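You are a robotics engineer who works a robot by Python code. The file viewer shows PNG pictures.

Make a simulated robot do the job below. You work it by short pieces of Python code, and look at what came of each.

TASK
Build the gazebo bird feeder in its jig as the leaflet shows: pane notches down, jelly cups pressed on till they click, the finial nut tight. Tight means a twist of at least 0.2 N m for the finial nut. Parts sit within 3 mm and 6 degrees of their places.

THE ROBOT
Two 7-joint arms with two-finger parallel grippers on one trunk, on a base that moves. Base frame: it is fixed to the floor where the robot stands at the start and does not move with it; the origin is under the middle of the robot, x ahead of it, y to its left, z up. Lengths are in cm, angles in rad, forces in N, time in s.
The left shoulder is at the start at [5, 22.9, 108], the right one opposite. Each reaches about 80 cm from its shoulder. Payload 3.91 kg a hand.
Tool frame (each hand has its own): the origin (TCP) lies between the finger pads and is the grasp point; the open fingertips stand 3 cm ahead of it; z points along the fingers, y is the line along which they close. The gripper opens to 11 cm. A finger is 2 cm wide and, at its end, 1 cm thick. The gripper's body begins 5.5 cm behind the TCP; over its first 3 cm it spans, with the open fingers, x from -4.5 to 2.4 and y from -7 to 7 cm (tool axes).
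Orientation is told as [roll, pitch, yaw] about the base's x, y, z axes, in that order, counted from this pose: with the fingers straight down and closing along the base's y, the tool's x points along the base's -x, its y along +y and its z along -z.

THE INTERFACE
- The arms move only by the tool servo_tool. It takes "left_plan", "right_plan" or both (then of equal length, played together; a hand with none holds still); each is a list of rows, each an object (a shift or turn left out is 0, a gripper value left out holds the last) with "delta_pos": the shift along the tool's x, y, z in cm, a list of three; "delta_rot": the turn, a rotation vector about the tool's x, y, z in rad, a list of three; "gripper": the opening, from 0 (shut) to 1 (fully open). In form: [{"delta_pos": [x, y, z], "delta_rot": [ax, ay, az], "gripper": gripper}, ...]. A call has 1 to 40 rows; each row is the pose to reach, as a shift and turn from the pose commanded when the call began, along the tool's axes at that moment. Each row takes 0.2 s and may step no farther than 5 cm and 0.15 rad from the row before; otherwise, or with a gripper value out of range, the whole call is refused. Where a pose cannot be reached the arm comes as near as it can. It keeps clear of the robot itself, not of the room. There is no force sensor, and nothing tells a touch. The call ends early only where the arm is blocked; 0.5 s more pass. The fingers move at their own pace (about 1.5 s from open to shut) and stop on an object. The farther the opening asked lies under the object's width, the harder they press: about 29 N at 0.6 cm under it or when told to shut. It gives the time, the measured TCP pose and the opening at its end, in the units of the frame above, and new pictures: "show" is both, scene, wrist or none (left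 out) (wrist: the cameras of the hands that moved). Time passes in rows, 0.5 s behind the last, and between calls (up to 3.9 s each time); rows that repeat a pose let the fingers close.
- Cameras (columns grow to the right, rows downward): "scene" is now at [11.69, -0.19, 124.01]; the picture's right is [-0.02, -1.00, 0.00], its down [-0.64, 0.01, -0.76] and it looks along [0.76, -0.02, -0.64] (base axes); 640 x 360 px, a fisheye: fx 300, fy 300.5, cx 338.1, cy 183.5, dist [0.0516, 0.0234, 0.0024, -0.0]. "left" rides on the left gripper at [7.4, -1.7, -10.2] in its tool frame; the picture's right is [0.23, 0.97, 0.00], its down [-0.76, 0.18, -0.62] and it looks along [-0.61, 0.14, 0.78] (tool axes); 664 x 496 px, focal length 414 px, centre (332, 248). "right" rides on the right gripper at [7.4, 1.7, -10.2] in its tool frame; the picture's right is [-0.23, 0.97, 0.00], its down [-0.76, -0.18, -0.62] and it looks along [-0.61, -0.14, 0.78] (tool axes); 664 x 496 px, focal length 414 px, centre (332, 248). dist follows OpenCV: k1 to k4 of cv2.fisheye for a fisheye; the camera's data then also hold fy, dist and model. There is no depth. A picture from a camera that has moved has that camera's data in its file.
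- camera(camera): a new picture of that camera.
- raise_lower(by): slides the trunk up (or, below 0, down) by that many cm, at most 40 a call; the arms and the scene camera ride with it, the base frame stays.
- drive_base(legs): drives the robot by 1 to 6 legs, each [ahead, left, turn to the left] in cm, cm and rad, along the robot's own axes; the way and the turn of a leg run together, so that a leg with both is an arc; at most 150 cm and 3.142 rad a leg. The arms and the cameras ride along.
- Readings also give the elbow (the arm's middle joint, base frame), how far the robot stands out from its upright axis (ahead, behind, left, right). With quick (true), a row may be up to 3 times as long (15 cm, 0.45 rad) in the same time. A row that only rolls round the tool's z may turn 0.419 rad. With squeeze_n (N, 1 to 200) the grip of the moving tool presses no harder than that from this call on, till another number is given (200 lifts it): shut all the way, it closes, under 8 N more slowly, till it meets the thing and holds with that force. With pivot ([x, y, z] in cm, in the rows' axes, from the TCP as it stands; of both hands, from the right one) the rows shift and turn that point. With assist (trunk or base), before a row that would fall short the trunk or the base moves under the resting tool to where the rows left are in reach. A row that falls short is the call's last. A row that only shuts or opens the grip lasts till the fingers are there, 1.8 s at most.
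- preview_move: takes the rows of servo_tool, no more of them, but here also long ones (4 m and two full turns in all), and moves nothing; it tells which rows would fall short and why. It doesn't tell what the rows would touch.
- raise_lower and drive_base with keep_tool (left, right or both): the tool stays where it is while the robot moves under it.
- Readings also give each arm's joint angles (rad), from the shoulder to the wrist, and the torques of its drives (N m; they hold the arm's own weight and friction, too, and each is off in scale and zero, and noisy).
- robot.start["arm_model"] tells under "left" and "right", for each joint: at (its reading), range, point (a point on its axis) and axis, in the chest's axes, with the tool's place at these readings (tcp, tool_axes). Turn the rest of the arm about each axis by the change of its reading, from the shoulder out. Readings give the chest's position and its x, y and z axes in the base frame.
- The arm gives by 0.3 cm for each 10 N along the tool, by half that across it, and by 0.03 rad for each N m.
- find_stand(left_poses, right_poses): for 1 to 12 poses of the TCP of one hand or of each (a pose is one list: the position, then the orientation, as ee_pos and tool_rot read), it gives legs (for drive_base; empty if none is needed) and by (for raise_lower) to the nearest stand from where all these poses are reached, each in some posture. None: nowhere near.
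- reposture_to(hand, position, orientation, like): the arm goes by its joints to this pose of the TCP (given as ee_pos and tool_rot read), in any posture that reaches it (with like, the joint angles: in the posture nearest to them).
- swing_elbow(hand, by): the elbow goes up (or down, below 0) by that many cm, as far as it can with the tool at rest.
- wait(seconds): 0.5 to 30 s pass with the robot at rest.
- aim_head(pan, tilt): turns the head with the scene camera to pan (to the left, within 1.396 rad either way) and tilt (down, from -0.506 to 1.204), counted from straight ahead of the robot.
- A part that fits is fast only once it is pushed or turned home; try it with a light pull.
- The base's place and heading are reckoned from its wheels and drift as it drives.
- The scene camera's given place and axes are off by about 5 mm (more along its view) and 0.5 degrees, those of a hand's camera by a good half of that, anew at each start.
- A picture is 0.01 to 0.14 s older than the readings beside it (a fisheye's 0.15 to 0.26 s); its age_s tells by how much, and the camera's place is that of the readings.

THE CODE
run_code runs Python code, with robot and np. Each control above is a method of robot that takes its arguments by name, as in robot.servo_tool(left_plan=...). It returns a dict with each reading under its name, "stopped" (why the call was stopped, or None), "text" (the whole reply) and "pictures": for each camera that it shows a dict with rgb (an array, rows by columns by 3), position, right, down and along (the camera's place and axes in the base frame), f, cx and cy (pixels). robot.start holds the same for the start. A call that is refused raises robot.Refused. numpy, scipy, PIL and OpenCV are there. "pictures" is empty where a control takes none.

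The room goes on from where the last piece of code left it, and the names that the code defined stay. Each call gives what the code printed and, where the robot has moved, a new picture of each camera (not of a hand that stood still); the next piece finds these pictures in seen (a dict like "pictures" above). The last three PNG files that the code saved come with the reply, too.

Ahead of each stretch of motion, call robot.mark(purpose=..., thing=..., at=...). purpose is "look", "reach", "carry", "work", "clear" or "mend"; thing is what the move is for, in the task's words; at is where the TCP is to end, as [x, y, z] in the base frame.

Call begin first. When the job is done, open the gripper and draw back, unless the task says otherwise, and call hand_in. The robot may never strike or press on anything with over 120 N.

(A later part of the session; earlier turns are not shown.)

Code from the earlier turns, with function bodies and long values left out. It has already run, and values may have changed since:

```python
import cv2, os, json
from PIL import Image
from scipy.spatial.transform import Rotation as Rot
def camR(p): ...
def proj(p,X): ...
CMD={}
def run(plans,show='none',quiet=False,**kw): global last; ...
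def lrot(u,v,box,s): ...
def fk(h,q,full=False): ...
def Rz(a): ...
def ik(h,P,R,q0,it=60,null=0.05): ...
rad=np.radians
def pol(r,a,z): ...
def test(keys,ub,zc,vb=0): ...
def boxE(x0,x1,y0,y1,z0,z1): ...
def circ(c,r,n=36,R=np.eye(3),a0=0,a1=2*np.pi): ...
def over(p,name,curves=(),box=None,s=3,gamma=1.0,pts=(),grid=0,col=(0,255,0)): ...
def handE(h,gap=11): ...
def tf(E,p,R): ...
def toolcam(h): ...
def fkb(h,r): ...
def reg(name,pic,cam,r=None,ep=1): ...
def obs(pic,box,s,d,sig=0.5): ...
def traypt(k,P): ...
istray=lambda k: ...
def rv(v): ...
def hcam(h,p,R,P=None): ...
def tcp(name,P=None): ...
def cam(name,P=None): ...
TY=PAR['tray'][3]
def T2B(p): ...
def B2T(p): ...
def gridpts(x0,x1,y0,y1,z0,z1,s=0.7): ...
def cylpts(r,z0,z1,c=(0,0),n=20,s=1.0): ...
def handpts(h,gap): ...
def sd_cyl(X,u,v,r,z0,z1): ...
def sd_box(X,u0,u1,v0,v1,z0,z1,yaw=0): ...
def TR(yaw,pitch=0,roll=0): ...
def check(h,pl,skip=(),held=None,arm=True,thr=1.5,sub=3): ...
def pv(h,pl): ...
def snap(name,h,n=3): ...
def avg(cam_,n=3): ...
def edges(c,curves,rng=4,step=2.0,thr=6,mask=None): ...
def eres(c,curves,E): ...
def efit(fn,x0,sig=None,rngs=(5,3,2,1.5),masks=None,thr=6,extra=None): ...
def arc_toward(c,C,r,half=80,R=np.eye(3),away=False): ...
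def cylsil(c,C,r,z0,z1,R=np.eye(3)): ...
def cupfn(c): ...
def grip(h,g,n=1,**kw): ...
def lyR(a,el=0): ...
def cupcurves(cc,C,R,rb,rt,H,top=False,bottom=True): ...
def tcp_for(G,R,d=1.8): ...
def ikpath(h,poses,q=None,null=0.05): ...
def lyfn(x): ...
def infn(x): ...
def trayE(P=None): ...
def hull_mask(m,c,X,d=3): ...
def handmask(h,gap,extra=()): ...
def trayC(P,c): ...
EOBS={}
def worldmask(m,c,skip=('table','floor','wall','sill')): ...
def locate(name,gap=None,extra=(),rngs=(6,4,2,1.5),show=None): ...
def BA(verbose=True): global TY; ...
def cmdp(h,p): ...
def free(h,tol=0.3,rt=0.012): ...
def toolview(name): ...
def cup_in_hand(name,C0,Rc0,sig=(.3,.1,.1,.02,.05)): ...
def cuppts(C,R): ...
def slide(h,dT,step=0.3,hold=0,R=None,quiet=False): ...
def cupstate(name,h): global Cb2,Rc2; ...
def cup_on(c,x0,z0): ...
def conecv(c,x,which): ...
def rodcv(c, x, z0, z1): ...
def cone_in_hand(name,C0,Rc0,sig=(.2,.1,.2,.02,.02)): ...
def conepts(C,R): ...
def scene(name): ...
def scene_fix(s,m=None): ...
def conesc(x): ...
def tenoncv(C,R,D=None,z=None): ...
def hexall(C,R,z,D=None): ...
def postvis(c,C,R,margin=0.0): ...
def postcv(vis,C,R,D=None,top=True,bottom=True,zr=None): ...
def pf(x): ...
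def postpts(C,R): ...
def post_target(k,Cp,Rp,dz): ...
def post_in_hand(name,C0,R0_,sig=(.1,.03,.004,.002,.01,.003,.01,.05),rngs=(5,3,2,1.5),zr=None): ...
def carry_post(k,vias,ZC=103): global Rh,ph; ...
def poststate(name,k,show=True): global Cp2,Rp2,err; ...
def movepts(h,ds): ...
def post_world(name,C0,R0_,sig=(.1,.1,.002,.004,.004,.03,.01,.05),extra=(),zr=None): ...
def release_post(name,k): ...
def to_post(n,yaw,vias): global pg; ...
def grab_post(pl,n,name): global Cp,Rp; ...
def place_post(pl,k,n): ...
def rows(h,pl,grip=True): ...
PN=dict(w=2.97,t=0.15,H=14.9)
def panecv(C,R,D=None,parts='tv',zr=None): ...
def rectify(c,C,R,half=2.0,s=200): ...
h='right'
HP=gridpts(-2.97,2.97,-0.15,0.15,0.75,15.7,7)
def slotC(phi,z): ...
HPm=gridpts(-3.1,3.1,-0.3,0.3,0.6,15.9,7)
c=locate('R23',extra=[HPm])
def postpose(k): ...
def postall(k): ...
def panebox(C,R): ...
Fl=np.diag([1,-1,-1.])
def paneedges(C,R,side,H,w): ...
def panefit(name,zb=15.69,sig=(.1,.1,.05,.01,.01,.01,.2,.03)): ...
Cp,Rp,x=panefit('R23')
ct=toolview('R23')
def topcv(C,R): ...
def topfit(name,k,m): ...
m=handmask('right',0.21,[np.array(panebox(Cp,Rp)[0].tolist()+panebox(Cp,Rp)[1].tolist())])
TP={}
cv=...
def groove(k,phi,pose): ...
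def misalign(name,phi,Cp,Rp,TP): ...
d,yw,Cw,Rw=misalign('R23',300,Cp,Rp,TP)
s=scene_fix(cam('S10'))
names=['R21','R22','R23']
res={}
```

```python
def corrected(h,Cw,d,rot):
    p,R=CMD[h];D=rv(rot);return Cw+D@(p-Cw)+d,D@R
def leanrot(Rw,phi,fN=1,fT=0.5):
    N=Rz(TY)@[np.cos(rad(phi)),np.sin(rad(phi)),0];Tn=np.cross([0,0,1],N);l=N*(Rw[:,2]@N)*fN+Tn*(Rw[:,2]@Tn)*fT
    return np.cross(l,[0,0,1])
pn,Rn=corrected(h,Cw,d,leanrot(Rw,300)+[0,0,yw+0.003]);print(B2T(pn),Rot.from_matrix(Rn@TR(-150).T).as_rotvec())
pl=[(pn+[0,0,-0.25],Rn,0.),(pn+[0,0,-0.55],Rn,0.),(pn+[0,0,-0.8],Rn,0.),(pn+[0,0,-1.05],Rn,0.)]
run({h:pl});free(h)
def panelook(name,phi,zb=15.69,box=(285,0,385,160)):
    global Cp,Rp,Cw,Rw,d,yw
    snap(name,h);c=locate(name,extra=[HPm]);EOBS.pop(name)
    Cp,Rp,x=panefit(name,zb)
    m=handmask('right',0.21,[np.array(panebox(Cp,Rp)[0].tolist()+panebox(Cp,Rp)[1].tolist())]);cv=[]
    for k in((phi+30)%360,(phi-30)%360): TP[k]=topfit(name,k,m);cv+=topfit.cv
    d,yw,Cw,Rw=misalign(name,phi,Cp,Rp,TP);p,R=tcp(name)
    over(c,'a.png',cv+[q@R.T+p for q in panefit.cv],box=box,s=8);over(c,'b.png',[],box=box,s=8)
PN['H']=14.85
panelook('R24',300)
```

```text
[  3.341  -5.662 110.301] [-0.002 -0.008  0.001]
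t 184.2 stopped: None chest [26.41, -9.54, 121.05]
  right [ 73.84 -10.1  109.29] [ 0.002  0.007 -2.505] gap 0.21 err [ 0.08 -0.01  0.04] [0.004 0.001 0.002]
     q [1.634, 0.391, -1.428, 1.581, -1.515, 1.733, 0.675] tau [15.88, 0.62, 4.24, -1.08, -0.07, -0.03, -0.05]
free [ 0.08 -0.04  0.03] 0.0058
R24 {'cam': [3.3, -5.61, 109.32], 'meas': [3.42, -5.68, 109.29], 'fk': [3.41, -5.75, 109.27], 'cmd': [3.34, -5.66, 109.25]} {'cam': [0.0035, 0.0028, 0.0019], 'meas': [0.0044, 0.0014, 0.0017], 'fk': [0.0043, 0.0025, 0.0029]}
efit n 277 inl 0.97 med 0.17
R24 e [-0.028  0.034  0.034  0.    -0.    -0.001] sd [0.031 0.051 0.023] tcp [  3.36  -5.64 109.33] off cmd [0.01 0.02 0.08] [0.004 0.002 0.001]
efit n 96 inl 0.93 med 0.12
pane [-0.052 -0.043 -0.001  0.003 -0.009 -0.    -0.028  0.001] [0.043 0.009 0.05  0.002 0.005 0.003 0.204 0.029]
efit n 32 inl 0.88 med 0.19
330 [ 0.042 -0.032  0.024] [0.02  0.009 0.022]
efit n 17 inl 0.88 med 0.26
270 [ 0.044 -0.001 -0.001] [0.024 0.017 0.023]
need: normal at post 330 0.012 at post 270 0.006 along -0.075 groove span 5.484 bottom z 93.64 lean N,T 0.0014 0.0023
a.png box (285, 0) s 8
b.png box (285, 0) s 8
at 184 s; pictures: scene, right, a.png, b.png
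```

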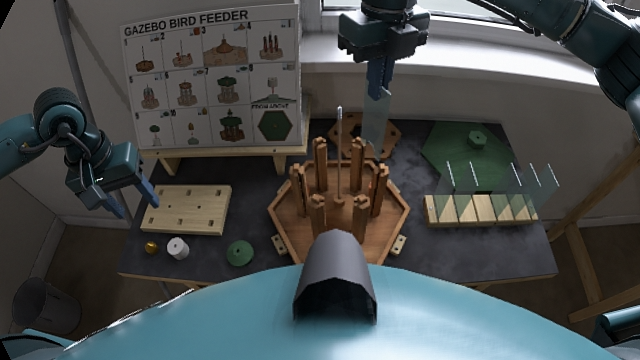

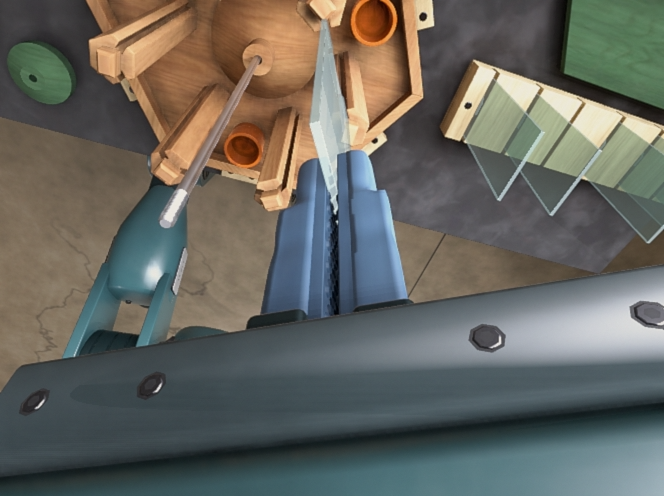

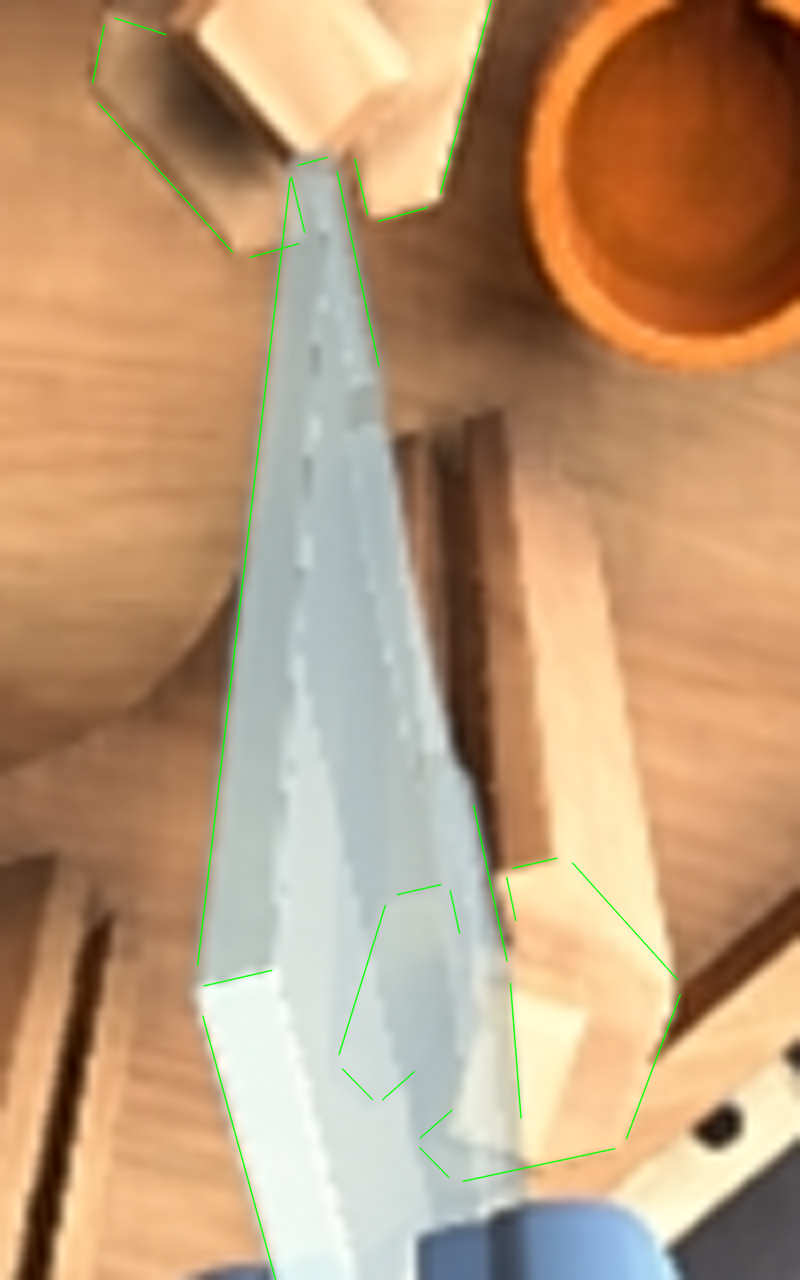

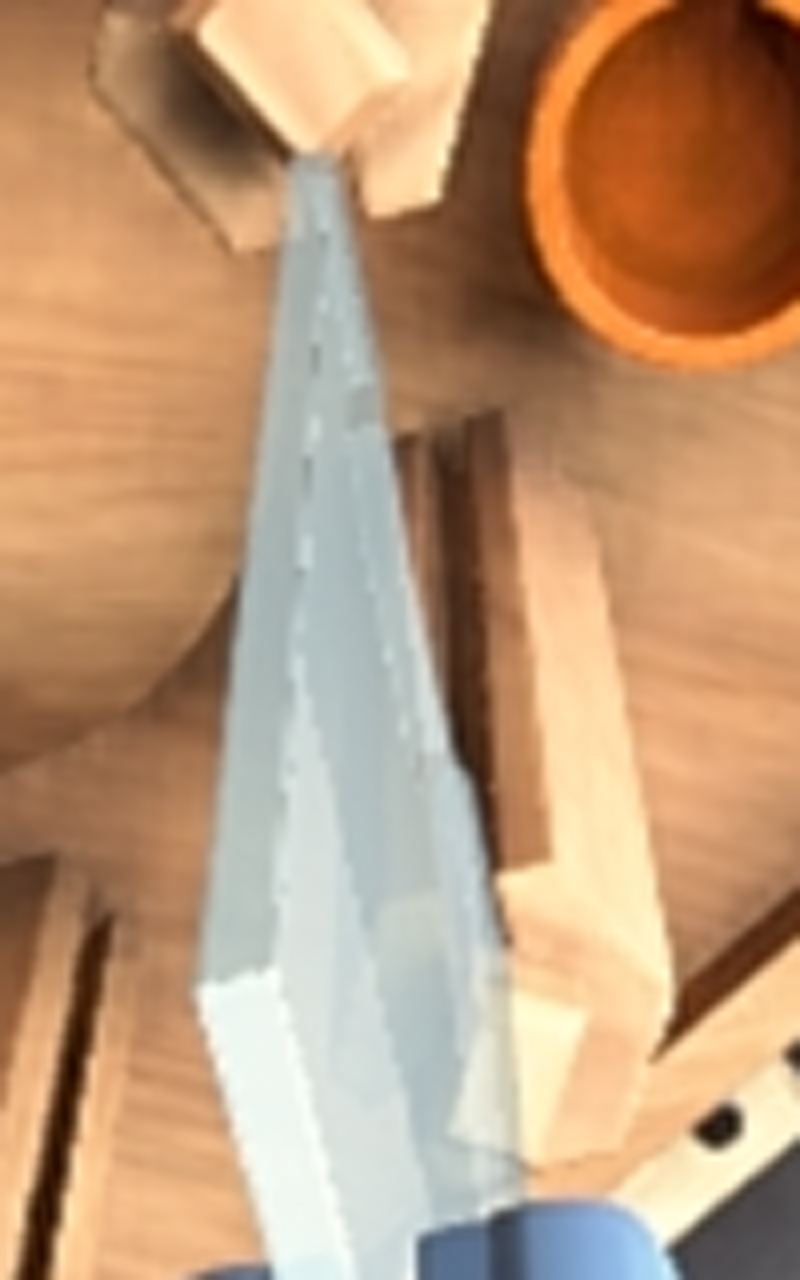

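```python
pn,Rn=corrected(h,Cw,d*0.8,np.zeros(3))
pl=[(pn+[0,0,-z],Rn,0.) for z in(0.25,0.55,0.85,1.1,1.35)]
run({h:pl});free(h)
panelook('R25',300)
```

```text
t 185.4 stopped: None chest [26.33, -9.56, 121.1]
  right [ 73.7  -10.18 108.45] [ 0.004  0.01  -2.503] gap 0.21 err [-0.02 -0.05  0.55] [ 0.005 -0.002  0.004]
     q [1.616, 0.396, -1.436, 1.597, -1.534, 1.714, 0.682] tau [11.8, 0.39, 2.86, -1.33, -0.19, -0.37, 0.0]
NOT FREE [-0.03 -0.02  0.49] 0.0086
R25 {'cam': [3.2, -5.82, 108.37], 'meas': [3.27, -5.74, 108.45], 'fk': [3.24, -5.69, 108.33], 'cmd': [3.29, -5.7, 107.9]} {'cam': [0.0059, -0.0001, 0.0022], 'meas': [0.0046, -0.0022, 0.0037], 'fk': [0.0072, -0.0032, 0.0035]}
efit n 287 inl 0.97 med 0.17
R25 e [-0.038 -0.007 -0.05   0.003 -0.001 -0.003] sd [0.057 0.09  0.036] tcp [  3.2   -5.75 108.33] off cmd [-0.09 -0.05  0.43] [ 0.009 -0.003  0.   ]
efit n 98 inl 0.96 med 0.15
pane [-0.016 -0.023 -0.001  0.001 -0.007  0.002 -0.015  0.006] [0.037 0.009 0.05  0.002 0.005 0.003 0.194 0.03 ]
efit n 30 inl 0.93 med 0.08
330 [0.112 0.116 0.013] [0.011 0.009 0.018]
efit n 14 inl 0.93 med 0.21
270 [-0.004 -0.036  0.023] [0.023 0.017 0.034]
need: normal at post 330 -0.131 at post 270 -0.034 along 0.02 groove span 5.678 bottom z 92.64 lean N,T 0.0003 -0.0061
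a.png box (285, 0) s 8
b.png box (285, 0) s 8
at 185 s; pictures: scene, right, a.png, b.png
```

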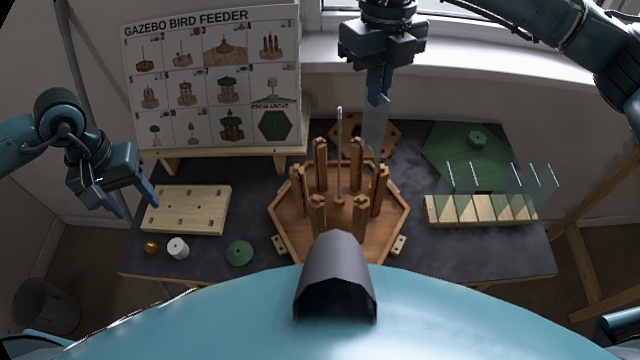

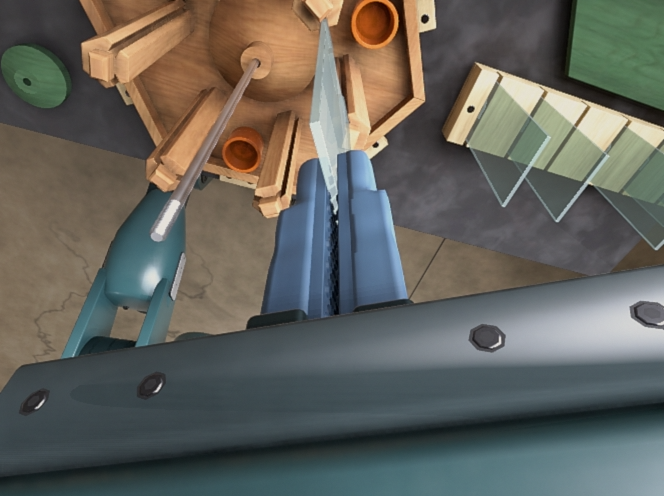

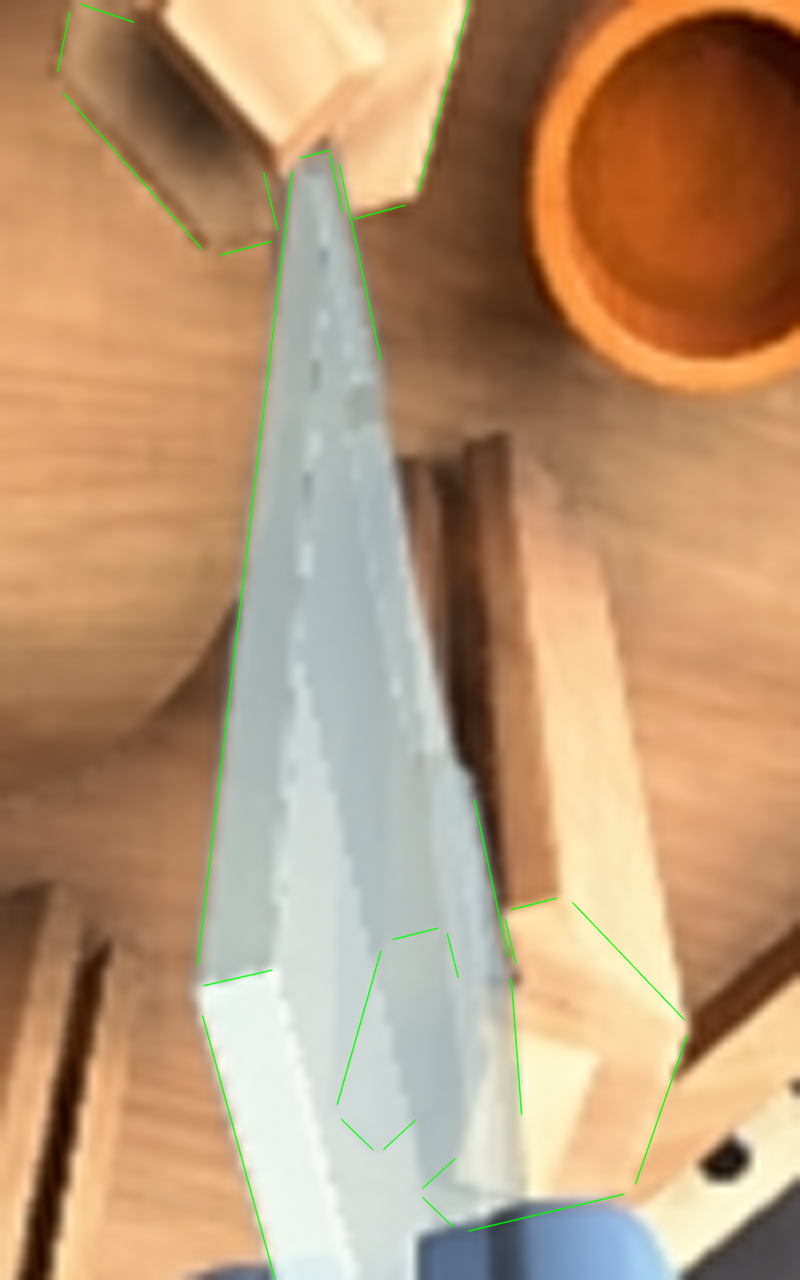

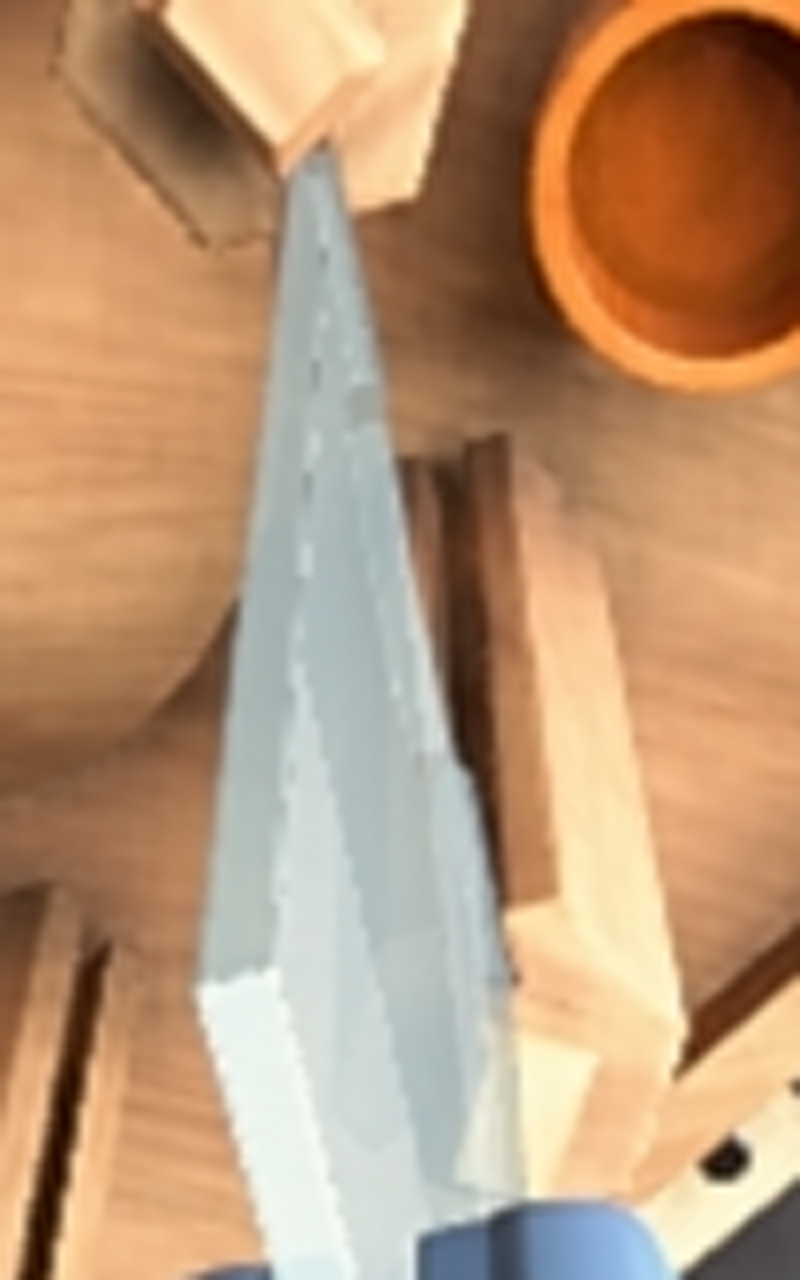

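```python
def NT(phi):
    N=Rz(TY)@[np.cos(rad(phi)),np.sin(rad(phi)),0];return N,np.cross([0,0,1],N)
N,Tn=NT(300)
robot.mark(purpose='mend',thing='pane',at=(CMD[h][0]+[0,0,0.8]).round(1).tolist())
p,R=CMD[h]
pl=[(p+[0,0,0.4],R,0.),(p+[0,0,0.65]-0.04*N-0.03*Tn,R,0.),(p+[0,0,0.8]-0.08*N-0.05*Tn,R,0.)]
run({h:pl});free(h)
panelook('R26',300)
```

```text
t 186.3 stopped: None chest [26.34, -9.43, 121.01]
  right [ 73.75 -10.16 108.81] [ 0.002  0.008 -2.504] gap 0.21 err [ 0.12 -0.06  0.11] [0.005 0.001 0.003]
     q [1.623, 0.396, -1.433, 1.592, -1.524, 1.724, 0.681] tau [16.47, -0.18, 4.42, -1.23, 0.04, 0.07, -0.01]
free [ 0.08 -0.04  0.  ] 0.0048
R26 {'cam': [3.21, -5.78, 108.73], 'meas': [3.32, -5.73, 108.81], 'fk': [3.24, -5.68, 108.6], 'cmd': [3.21, -5.65, 108.7]} {'cam': [0.0048, 0.002, 0.0029], 'meas': [0.005, 0.0006, 0.0027], 'fk': [0.004, 0.0024, 0.0012]}
efit n 279 inl 0.96 med 0.17
R26 e [-0.053  0.038  0.035  0.001  0.    -0.001] sd [0.032 0.068 0.026] tcp [  3.21  -5.69 108.75] off cmd [-0.   -0.03  0.05] [0.005 0.002 0.001]
efit n 97 inl 0.95 med 0.12
pane [-0.075 -0.041 -0.001  0.003 -0.01  -0.001 -0.036 -0.001] [0.036 0.008 0.05  0.002 0.005 0.002 0.21  0.029]
efit n 27 inl 0.89 med 0.09
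330 [0.054 0.119 0.   ] [0.013 0.009 0.017]
efit n 16 inl 0.88 med 0.19
270 [-0.156 -0.007  0.001] [0.021 0.019 0.022]
need: normal at post 330 -0.098 at post 270 -0.054 along 0.043 groove span 5.747 bottom z 93.06 lean N,T 0.0014 0.0033
a.png box (285, 0) s 8
b.png box (285, 0) s 8
at 186 s; pictures: scene, right, a.png, b.png
```

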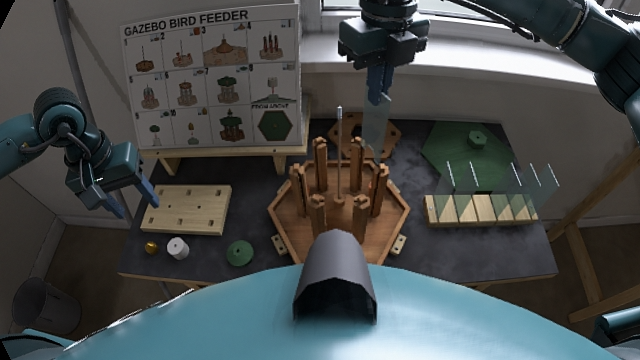

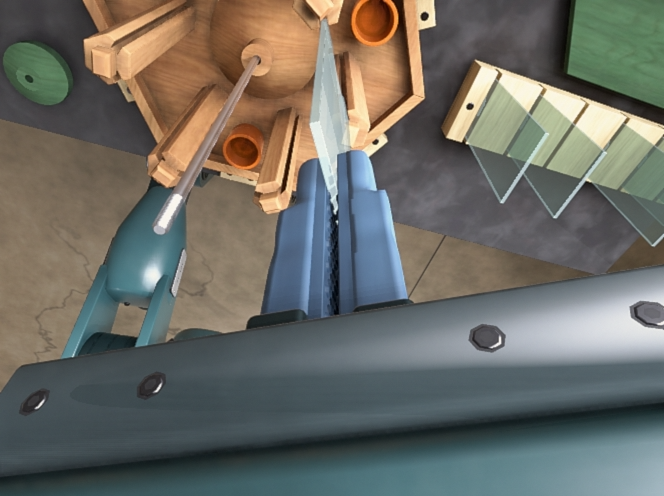

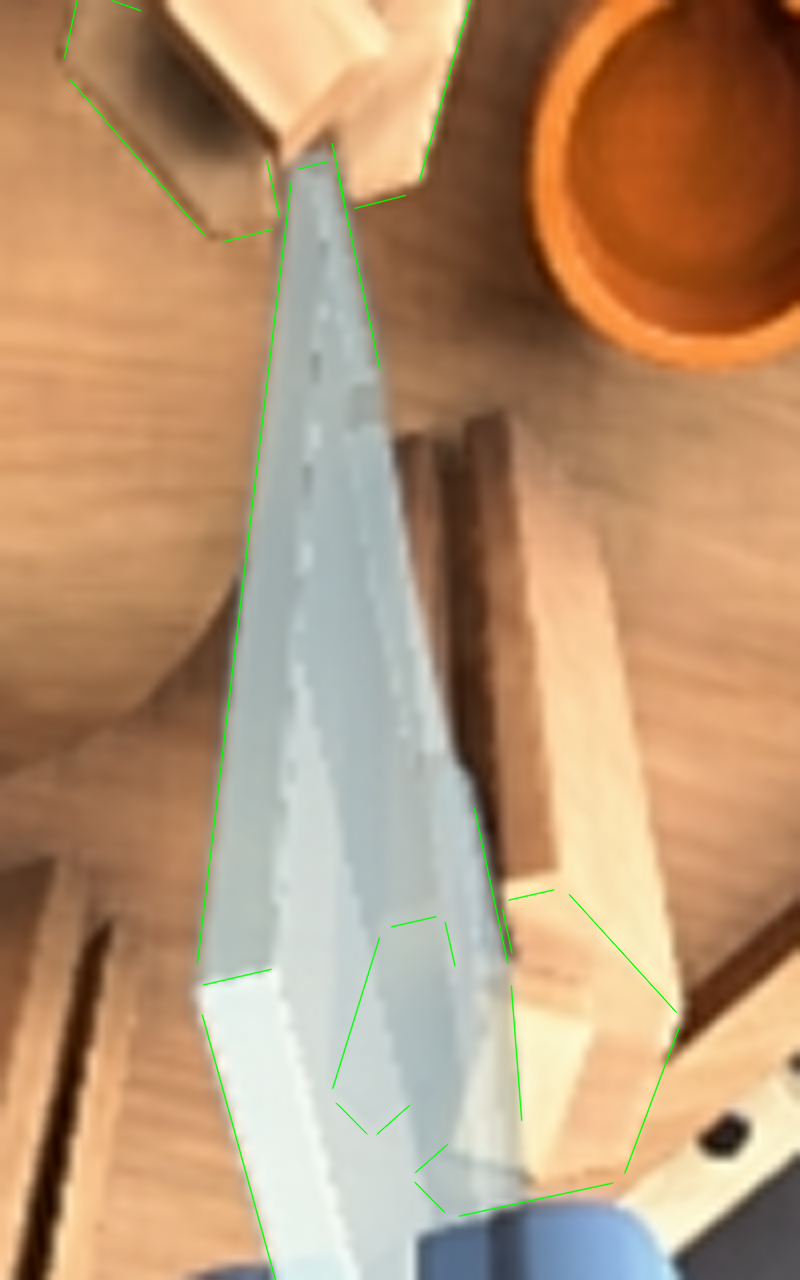

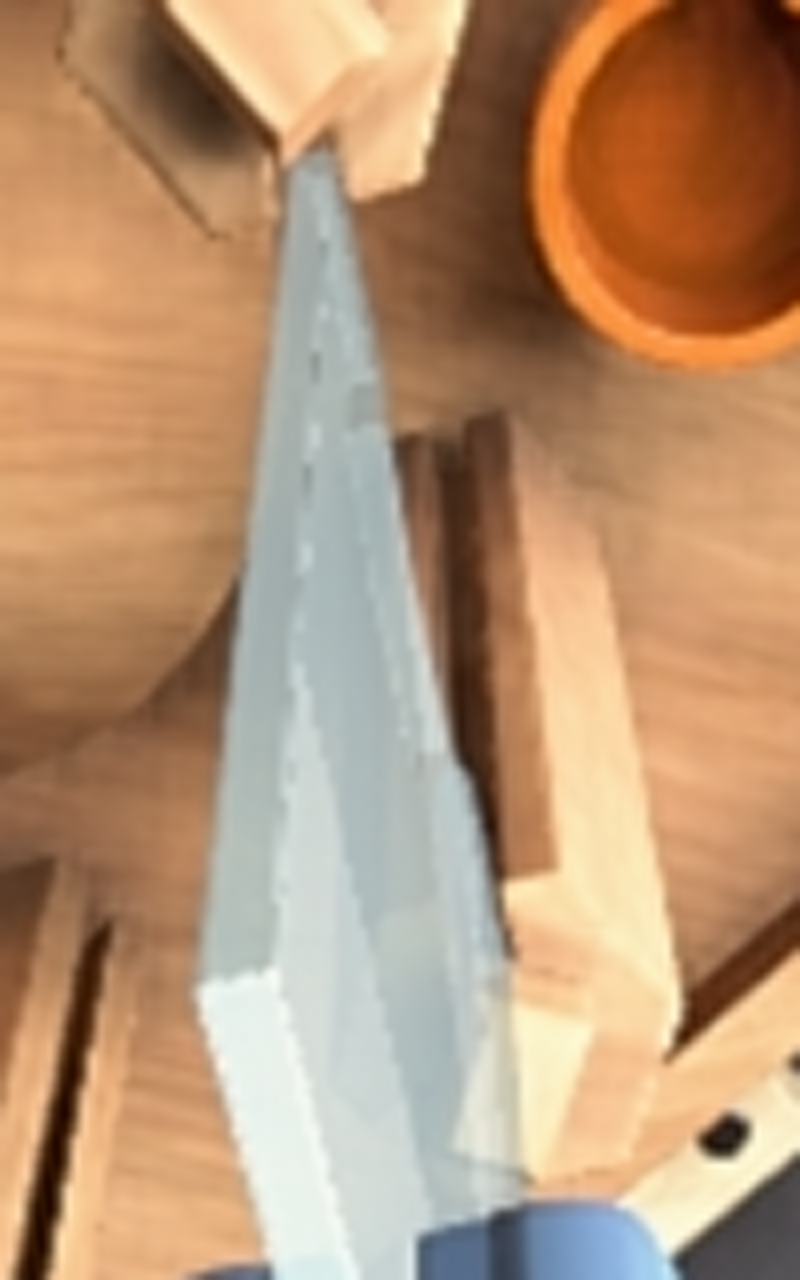

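```python
def ten(C,R,ta=0.55,tb=0.7,h1=0.8,h2=1.1,ch=0.2):
    q=np.array([[1,1,0],[1,-1,0],[-1,-1,0],[-1,1,0],[1,1,0]])
    return [C+(q*[a,b,0]+[0,0,15.05+z])@R.T for a,b,z in[(ta,tb,0),(ta,tb,h1),(ta-ch,tb-ch,h2)]]
c=cam('R24');m=handmask('right',0.21,[HPm])
ims=[]
for k in(90,150,210,330,270):
    P=topfit('R24',k,m) if k in(90,150,210) else (postpose(k)[0]+Rz(TY)@[0.043,-0.02,0],postpose(k)[1])
    uv=proj(c,P[0]+[0,0,15.5])[0] if proj(c,P[0]+[0,0,15.5]).ndim==2 else proj(c,P[0]+[0,0,15.5])
    x0,y0=int(uv[0]-26),int(max(uv[1]-26,0));box=(x0,y0,x0+52,y0+52)
    over(c,'t1.png',ten(*P)+topcv(*P),box=box,s=8);over(c,'t2.png',[],box=box,s=8)
    ims.append(np.vstack([np.array(Image.open('t1.png')),np.array(Image.open('t2.png'))]))
Image.fromarray(np.hstack(ims[:3])).save('a.png');Image.fromarray(np.hstack(ims[3:])).save('b.png')
ims=[]
for n in('R24','R25','R26'):
    over(cam(n),'t1.png',[],box=(325,40,385,160),s=8);ims.append(np.array(Image.open('t1.png')))
Image.fromarray(np.hstack(ims)).save('c.png')
```

```text
efit n 63 inl 0.84 med 0.25
90 [ 0.111 -0.079  0.012] [0.01  0.008 0.01 ]
t1.png box (83, 34) s 8
t2.png box (83, 34) s 8
efit n 49 inl 0.76 med 0.40
150 [0.057 0.038 0.023] [0.015 0.015 0.019]
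t1.png box (140, 144) s 8
t2.png box (140, 144) s 8
efit n 26 inl 0.92 med 0.22
210 [ 0.021 -0.14   0.022] [0.019 0.022 0.024]
t1.png box (247, 172) s 8
t2.png box (247, 172) s 8
t1.png box (294, 0) s 8
t2.png box (294, 0) s 8
t1.png box (322, 105) s 8
t2.png box (322, 105) s 8
t1.png box (325, 40) s 8
t1.png box (325, 40) s 8
t1.png box (325, 40) s 8
at 186 s; pictures: b.png, t1.png, c.png
```

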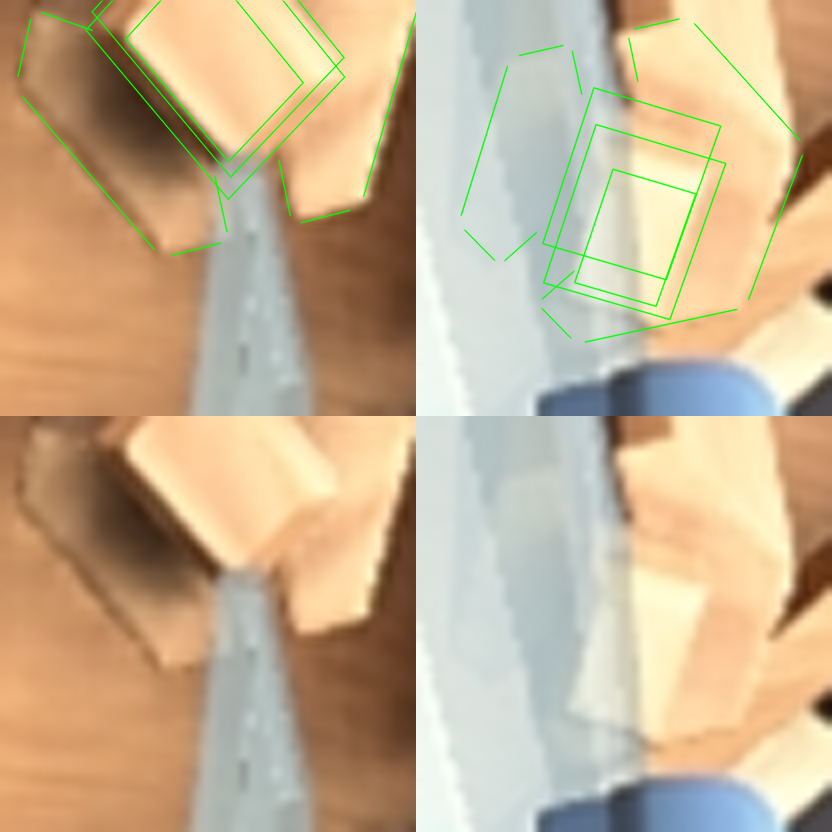

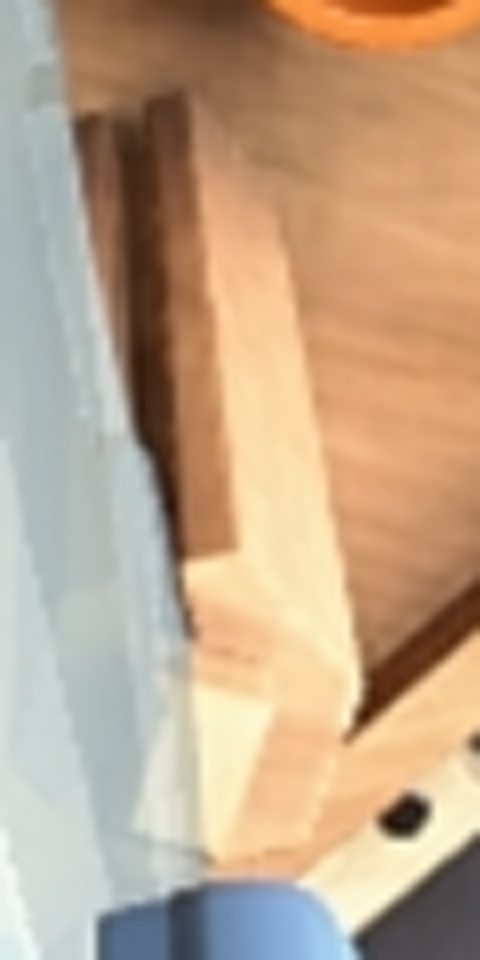

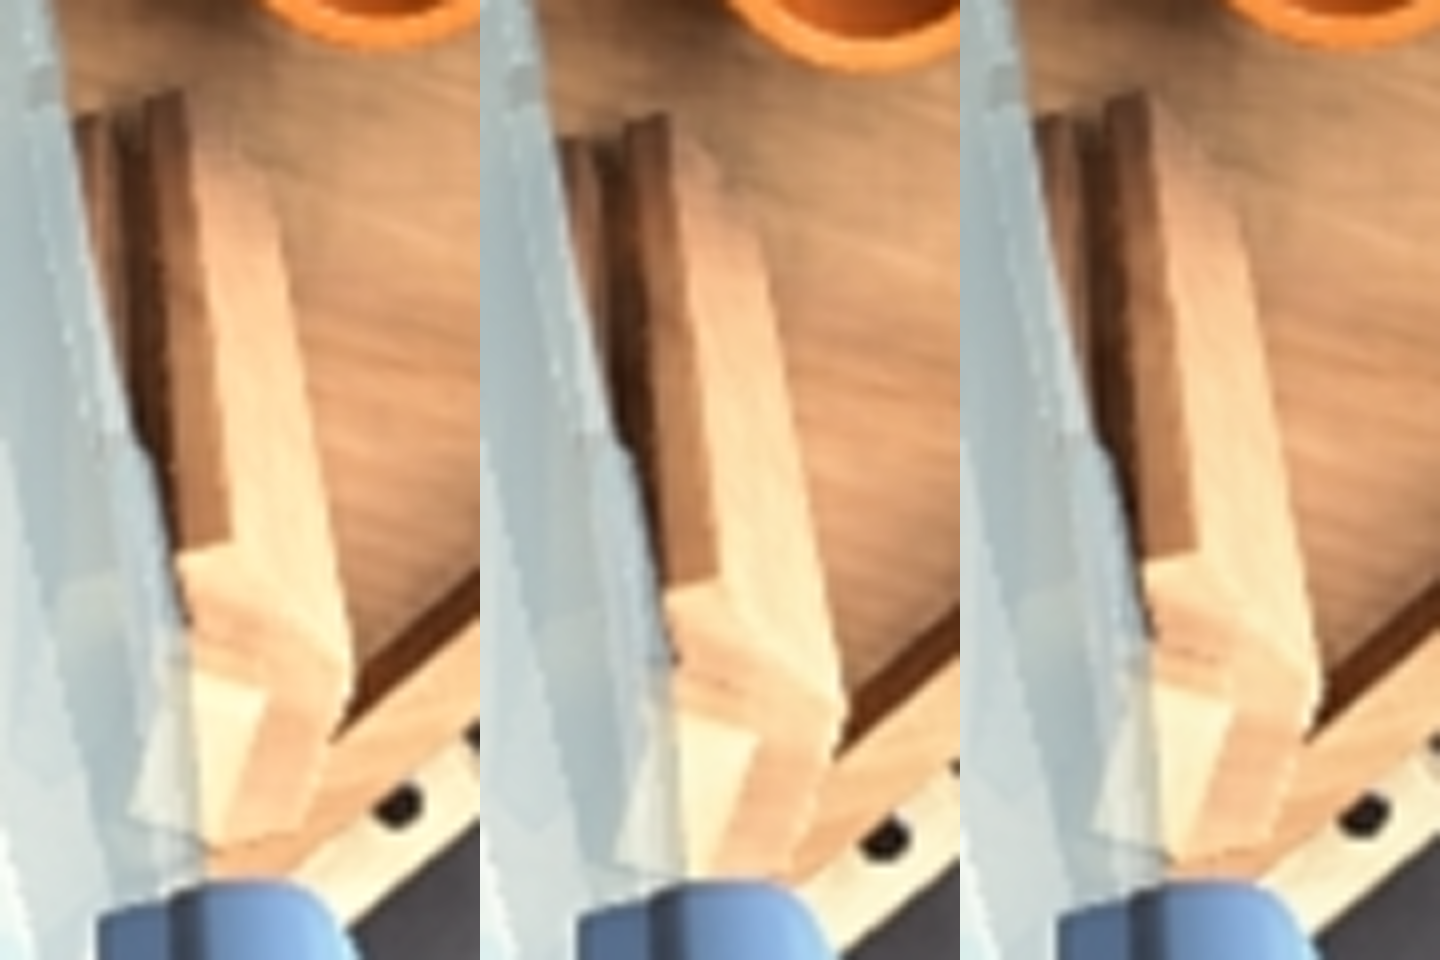

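View a.png

```text
The path a.png is not an absolute path, it should start with `/`. Maybe you meant /a.png?
```

```python
Image.open('a.png').save('d.png')
import os;print(os.getcwd())
```

```text
/workdir/runs/start0
at 186 s; pictures: d.png
```

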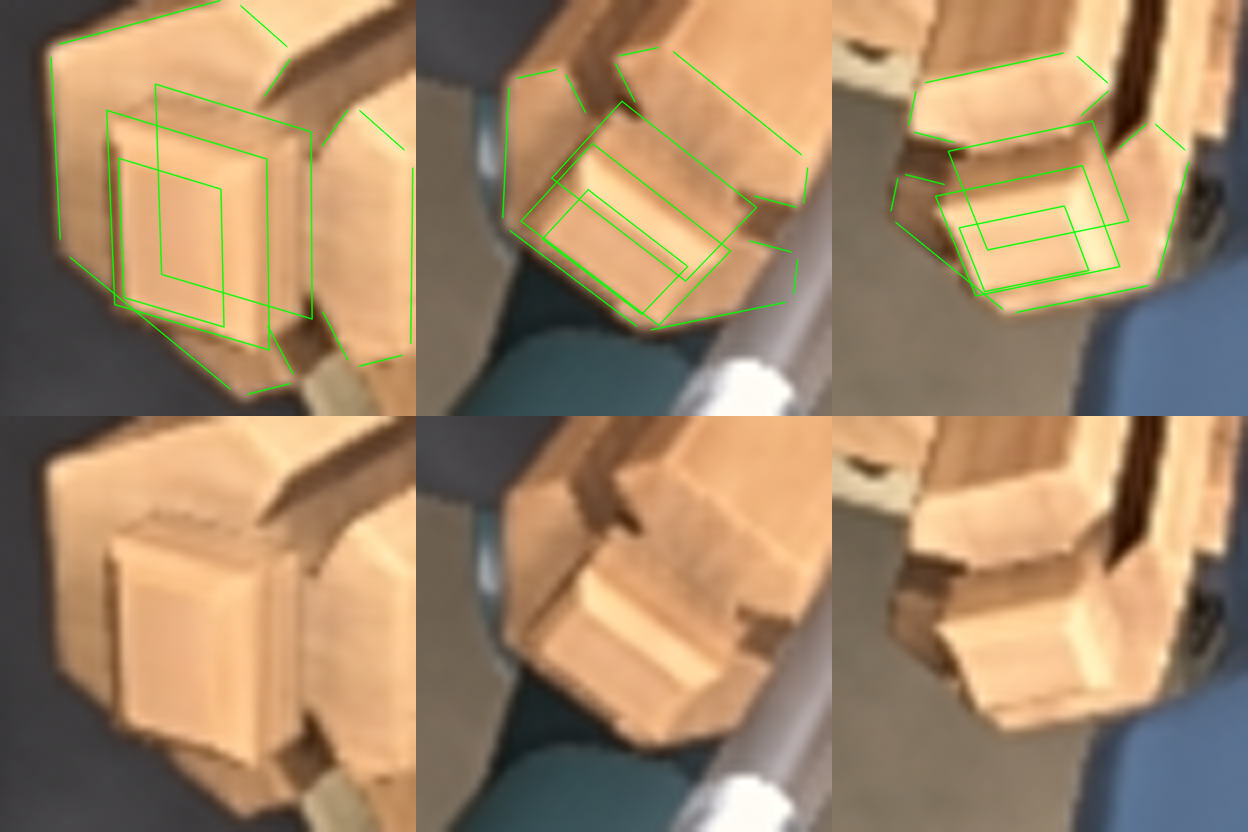

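```python
def rectslot(name,phi,t0,z=92.706,half=1.2,s=160,pane=None):
    c=cam(name);N,Tn=NT(phi);n=int(2*half*s);g=(np.arange(n)+.5)/s-half
    X=T2B(slotC(phi,z))+g[None,:,None]*N+(t0-g)[:,None,None]*Tn
    uv=proj(c,X.reshape(-1,3)).reshape(n,n,2).astype(np.float32);im=cv2.remap(c['rgb'],uv[...,0],uv[...,1],cv2.INTER_CUBIC)
    for a in np.arange(-0.5,0.51,0.1):
        x=int((a+half)*s);L=14 if abs(a)<.01 else 7
        for y0 in(0,n//2-3,n-L): cv2.line(im,(x,y0),(x,y0+L),(0,0,255),1)
    if pane is not None:
        Cw,Rw=pane;q=Cw+np.array([[2.96,.15,0],[2.96,-.15,0],[-2.96,-.15,0],[-2.96,.15,0],[2.96,.15,0]])@Rw.T-T2B(slotC(phi,z))
        cv2.polylines(im,[np.round(np.c_[(q@N+half)*s,(t0-q@Tn+half)*s]*16).astype(np.int32)],False,(0,255,0),1,cv2.LINE_AA,4)
    return im
rowsim=[[],[]]
for n in('R23','R24','R25','R26'):
    C_,R_,x=panefit(n);p,R=tcp(n);pw=(p+R@C_,R@R_)
    N,Tn=NT(300);print(n,'pane centre normal',((pw[0]-T2B(slotC(300,0)))@N).round(3),'along',((pw[0]-T2B(slotC(300,0)))@Tn).round(3),'yaw',(pw[1][:,0]@N).round(4))
    rowsim[0].append(rectslot(n,300,3.0,half=1.0,pane=pw));rowsim[1].append(rectslot(n,300,-3.0,half=1.0,pane=pw))
Image.fromarray(np.vstack([np.hstack(r) for r in rowsim])).save('a.png')
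```

```text
efit n 95 inl 0.97 med 0.12
pane [-0.053 -0.044  0.001  0.003 -0.009 -0.001 -0.044 -0.003] [0.045 0.009 0.05  0.002 0.006 0.003 0.218 0.028]
R23 pane centre normal -0.121 along -0.093 yaw 0.0048
efit n 96 inl 0.93 med 0.12
pane [-0.052 -0.043 -0.001  0.003 -0.009 -0.    -0.028  0.001] [0.043 0.009 0.05  0.002 0.005 0.003 0.204 0.029]
R24 pane centre normal 0.043 along 0.135 yaw -0.0025
efit n 98 inl 0.96 med 0.15
pane [-0.016 -0.023 -0.001  0.001 -0.007  0.002 -0.015  0.006] [0.037 0.009 0.05  0.002 0.005 0.003 0.194 0.03 ]
R25 pane centre normal 0.074 along 0.077 yaw 0.0006
efit n 97 inl 0.95 med 0.12
pane [-0.075 -0.041 -0.001  0.003 -0.01  -0.001 -0.036 -0.001] [0.036 0.008 0.05  0.002 0.005 0.002 0.21  0.029]
R26 pane centre normal 0.006 along -0.028 yaw -0.0027
at 186 s; pictures: a.png
```

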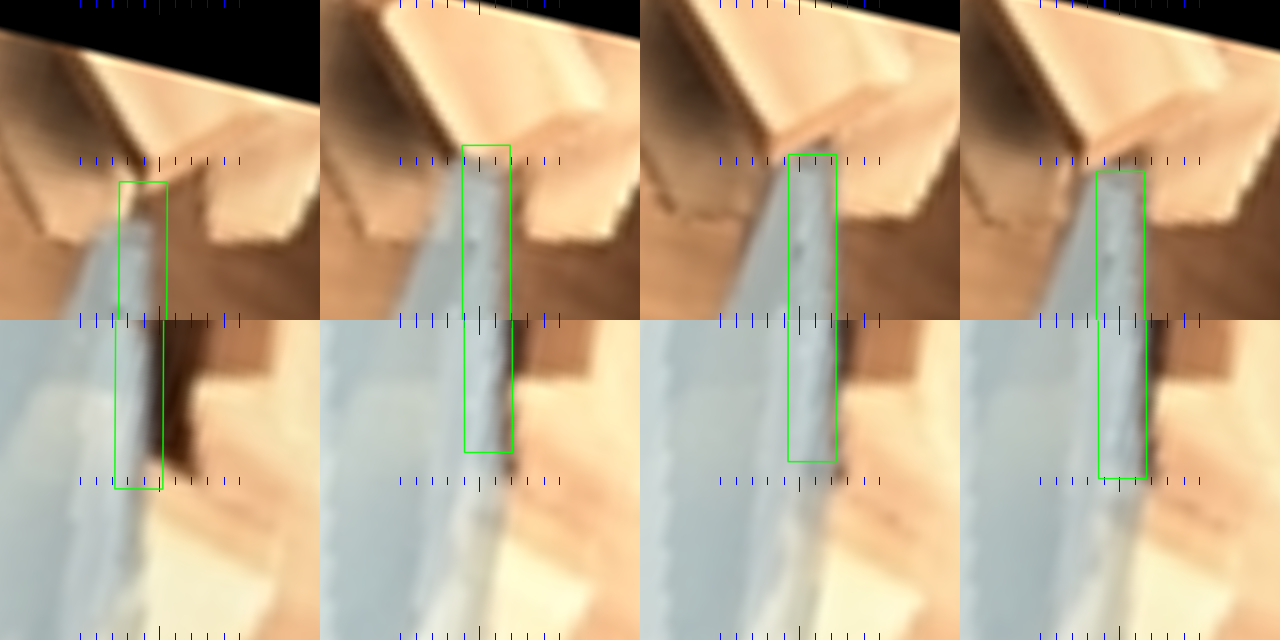

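```python
robot.mark(purpose='carry',thing='pane',at=T2B(slotC(300,93.4)).round(1).tolist())
p,R=CMD[h];p=p-0.075*N
pl=[(p+[0,0,-z],R,0.) for z in(0.1,0.22,0.45,0.72)]
run({h:pl});free(h)
def panelook(name,phi,zb=15.69,z=92.706):
    global Cp,Rp,Cw,Rw
    snap(name,h);c=locate(name,extra=[HPm]);EOBS.pop(name)
    Cp,Rp,x=panefit(name,zb);p,R=tcp(name);Cw,Rw=p+R@Cp,R@Rp;N,Tn=NT(phi);q=Cw-T2B(slotC(phi,0))
    print(name,'pane centre normal %.3f along %.3f z %.2f yaw %.4f lean N %.4f T %.4f'%(q@N,q@Tn,Cw[2],(Rw[:,0]@N)*np.sign(Rw[:,0]@Tn),Rw[:,2]@N,Rw[:,2]@Tn))
    Image.fromarray(np.hstack([rectslot(name,phi,t,z,half=1.3,s=220,pane=(Cw,Rw)) for t in(3.0,-3.0)])).save('a.png')
panelook('R27',300)
```

```text
t 187.4 stopped: None chest [26.34, -9.44, 121.01]
  right [ 73.69 -10.1  107.96] [ 0.002  0.008 -2.504] gap 0.21 err [ 0.11 -0.06 -0.02] [0.005 0.001 0.003]
     q [1.613, 0.393, -1.44, 1.593, -1.534, 1.712, 0.682] tau [15.65, 0.36, 4.38, -1.24, -0.06, -0.05, -0.03]
free [ 0.09  0.01 -0.02] 0.0058
R27 {'cam': [3.21, -5.67, 108.1], 'meas': [3.27, -5.66, 107.96], 'fk': [3.26, -5.51, 107.96], 'cmd': [3.17, -5.59, 107.98]} {'cam': [0.0047, 0.0027, 0.0015], 'meas': [0.005, 0.0006, 0.0027], 'fk': [0.005, 0.0016, 0.0024]}
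efit n 284 inl 0.96 med 0.17
R27 e [-0.025  0.019  0.039  0.001 -0.    -0.001] sd [0.034 0.056 0.024] tcp [  3.22  -5.59 108.05] off cmd [ 0.05 -0.01  0.06] [0.005 0.001 0.001]
efit n 98 inl 1.00 med 0.12
pane [-0.059 -0.042  0.003  0.003 -0.009 -0.002 -0.071 -0.013] [0.047 0.008 0.05  0.003 0.006 0.003 0.256 0.039]
R27 pane centre normal -0.067 along 0.057 z 92.35 yaw -0.0037 lean N 0.0013 T 0.0014
at 187 s; pictures: scene, right, a.png
```

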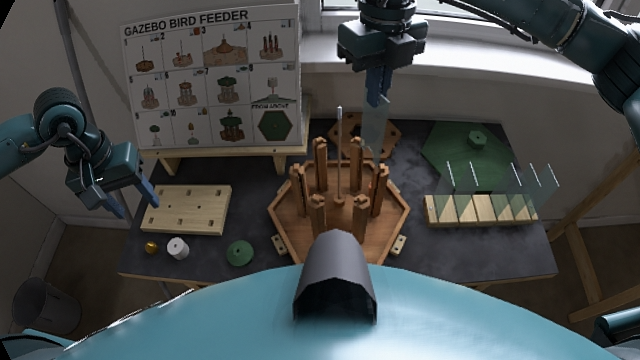

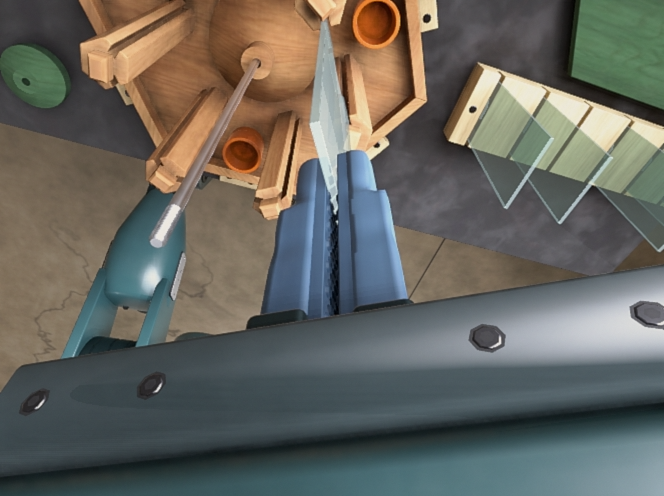

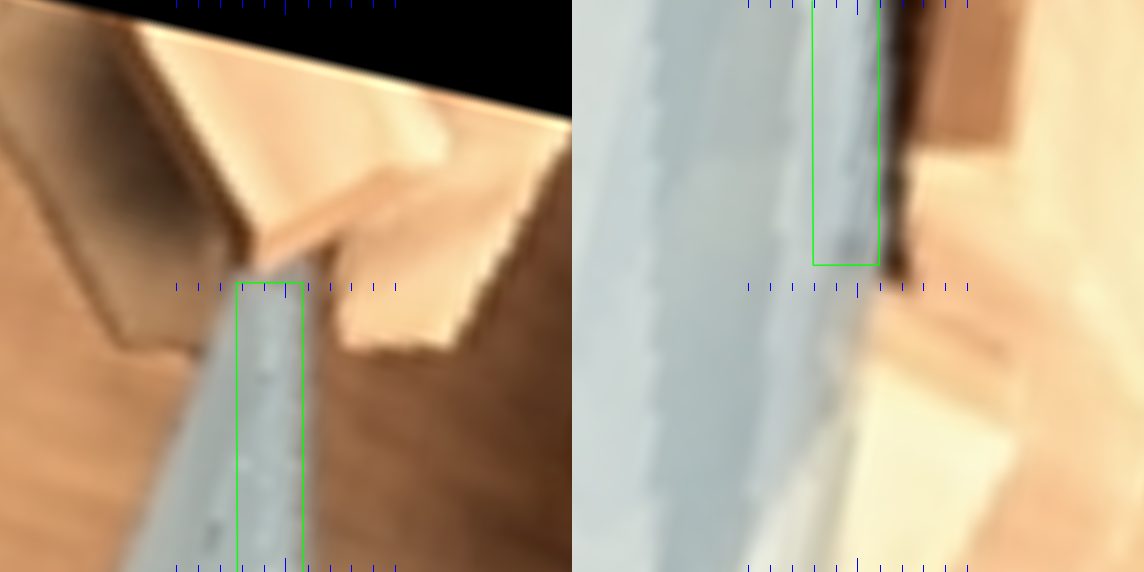

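```python
p,R=CMD[h]
pl=[(p+[0,0,-z]+N*0.05*min(1,z/2),R,0.) for z in(0.6,1.5,2.6,3.8,5.0,6.1)]
run({h:pl});free(h)
c=snap('R28',h)
s=scene_fix(scene('S11'))
p,R=tcp('R28')
body=[np.array([[x,y,z] for x,y in[(2.45,5.3),(-2.45,5.3),(-2.45,-5.3),(2.45,-5.3),(2.45,5.3)]])@R.T+p for z in(-5.5,-11.5)]
over(s,'a.png',body+[T2B(np.array([[0,0,100],[0,0,106.93]]))],box=(310,40,430,200),s=7,gamma=0.6)
over(s,'b.png',[],box=(310,40,430,200),s=7,gamma=0.6)
pl=[(CMD[h][0]+[0,0,-z],CMD[h][1],0.) for z in(2,4,6,8.5)]
check(h,pl,held=HP[:1],thr=2)
```

```text
t 189.1 stopped: None chest [26.33, -9.43, 121.01]
  right [ 73.6  -10.05 101.83] [ 0.002  0.008 -2.504] gap 0.21 err [-0.01  0.03 -0.05] [0.005 0.001 0.003]
     q [1.513, 0.405, -1.501, 1.614, -1.628, 1.614, 0.684] tau [16.23, 0.39, 4.57, -0.75, 0.04, 0.06, 0.0]
free [ 0.01  0.06 -0.05] 0.0064
R28 {'cam': [3.18, -5.71, 101.87], 'meas': [3.19, -5.6, 101.83], 'fk': [3.24, -5.54, 101.83], 'cmd': [3.2, -5.63, 101.88]} {'cam': [0.0046, 0.0023, 0.0028], 'meas': [0.005, 0.0006, 0.0027], 'fk': [0.0062, 0.001, 0.0011]}
efit n 245 inl 0.89 med 0.18
scene fix [-0.043 -0.026 -0.221  0.001 -0.    -0.   ]
Traceback (most recent call last):
  File "code108", line 8, in <module>
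    over(s,'a.png',body+[T2B(np.array([[0,0,100],[0,0,106.93]]))],box=(310,40,430,200),s=7,gamma=0.6)
                         ~~~^^^^^^^^^^^^^^^^^^^^^^^^^^^^^^^^^^^^
  File "code16", line 95, in T2B
    def T2B(p): return np.r_[PAR['tray'][:2],0]+Rz(PAR['tray'][3])@np.array(p,float)
                                                ~~~~~~~~~~~~~~~~~~^~~~~~~~~~~~~~~~~~
ValueError: matmul: Input operand 1 has a mismatch in its core dimension 0, with gufunc signature (n?,k),(k,m?)->(n?,m?) (size 2 is different from 3)
at 189 s; pictures: scene, right
```

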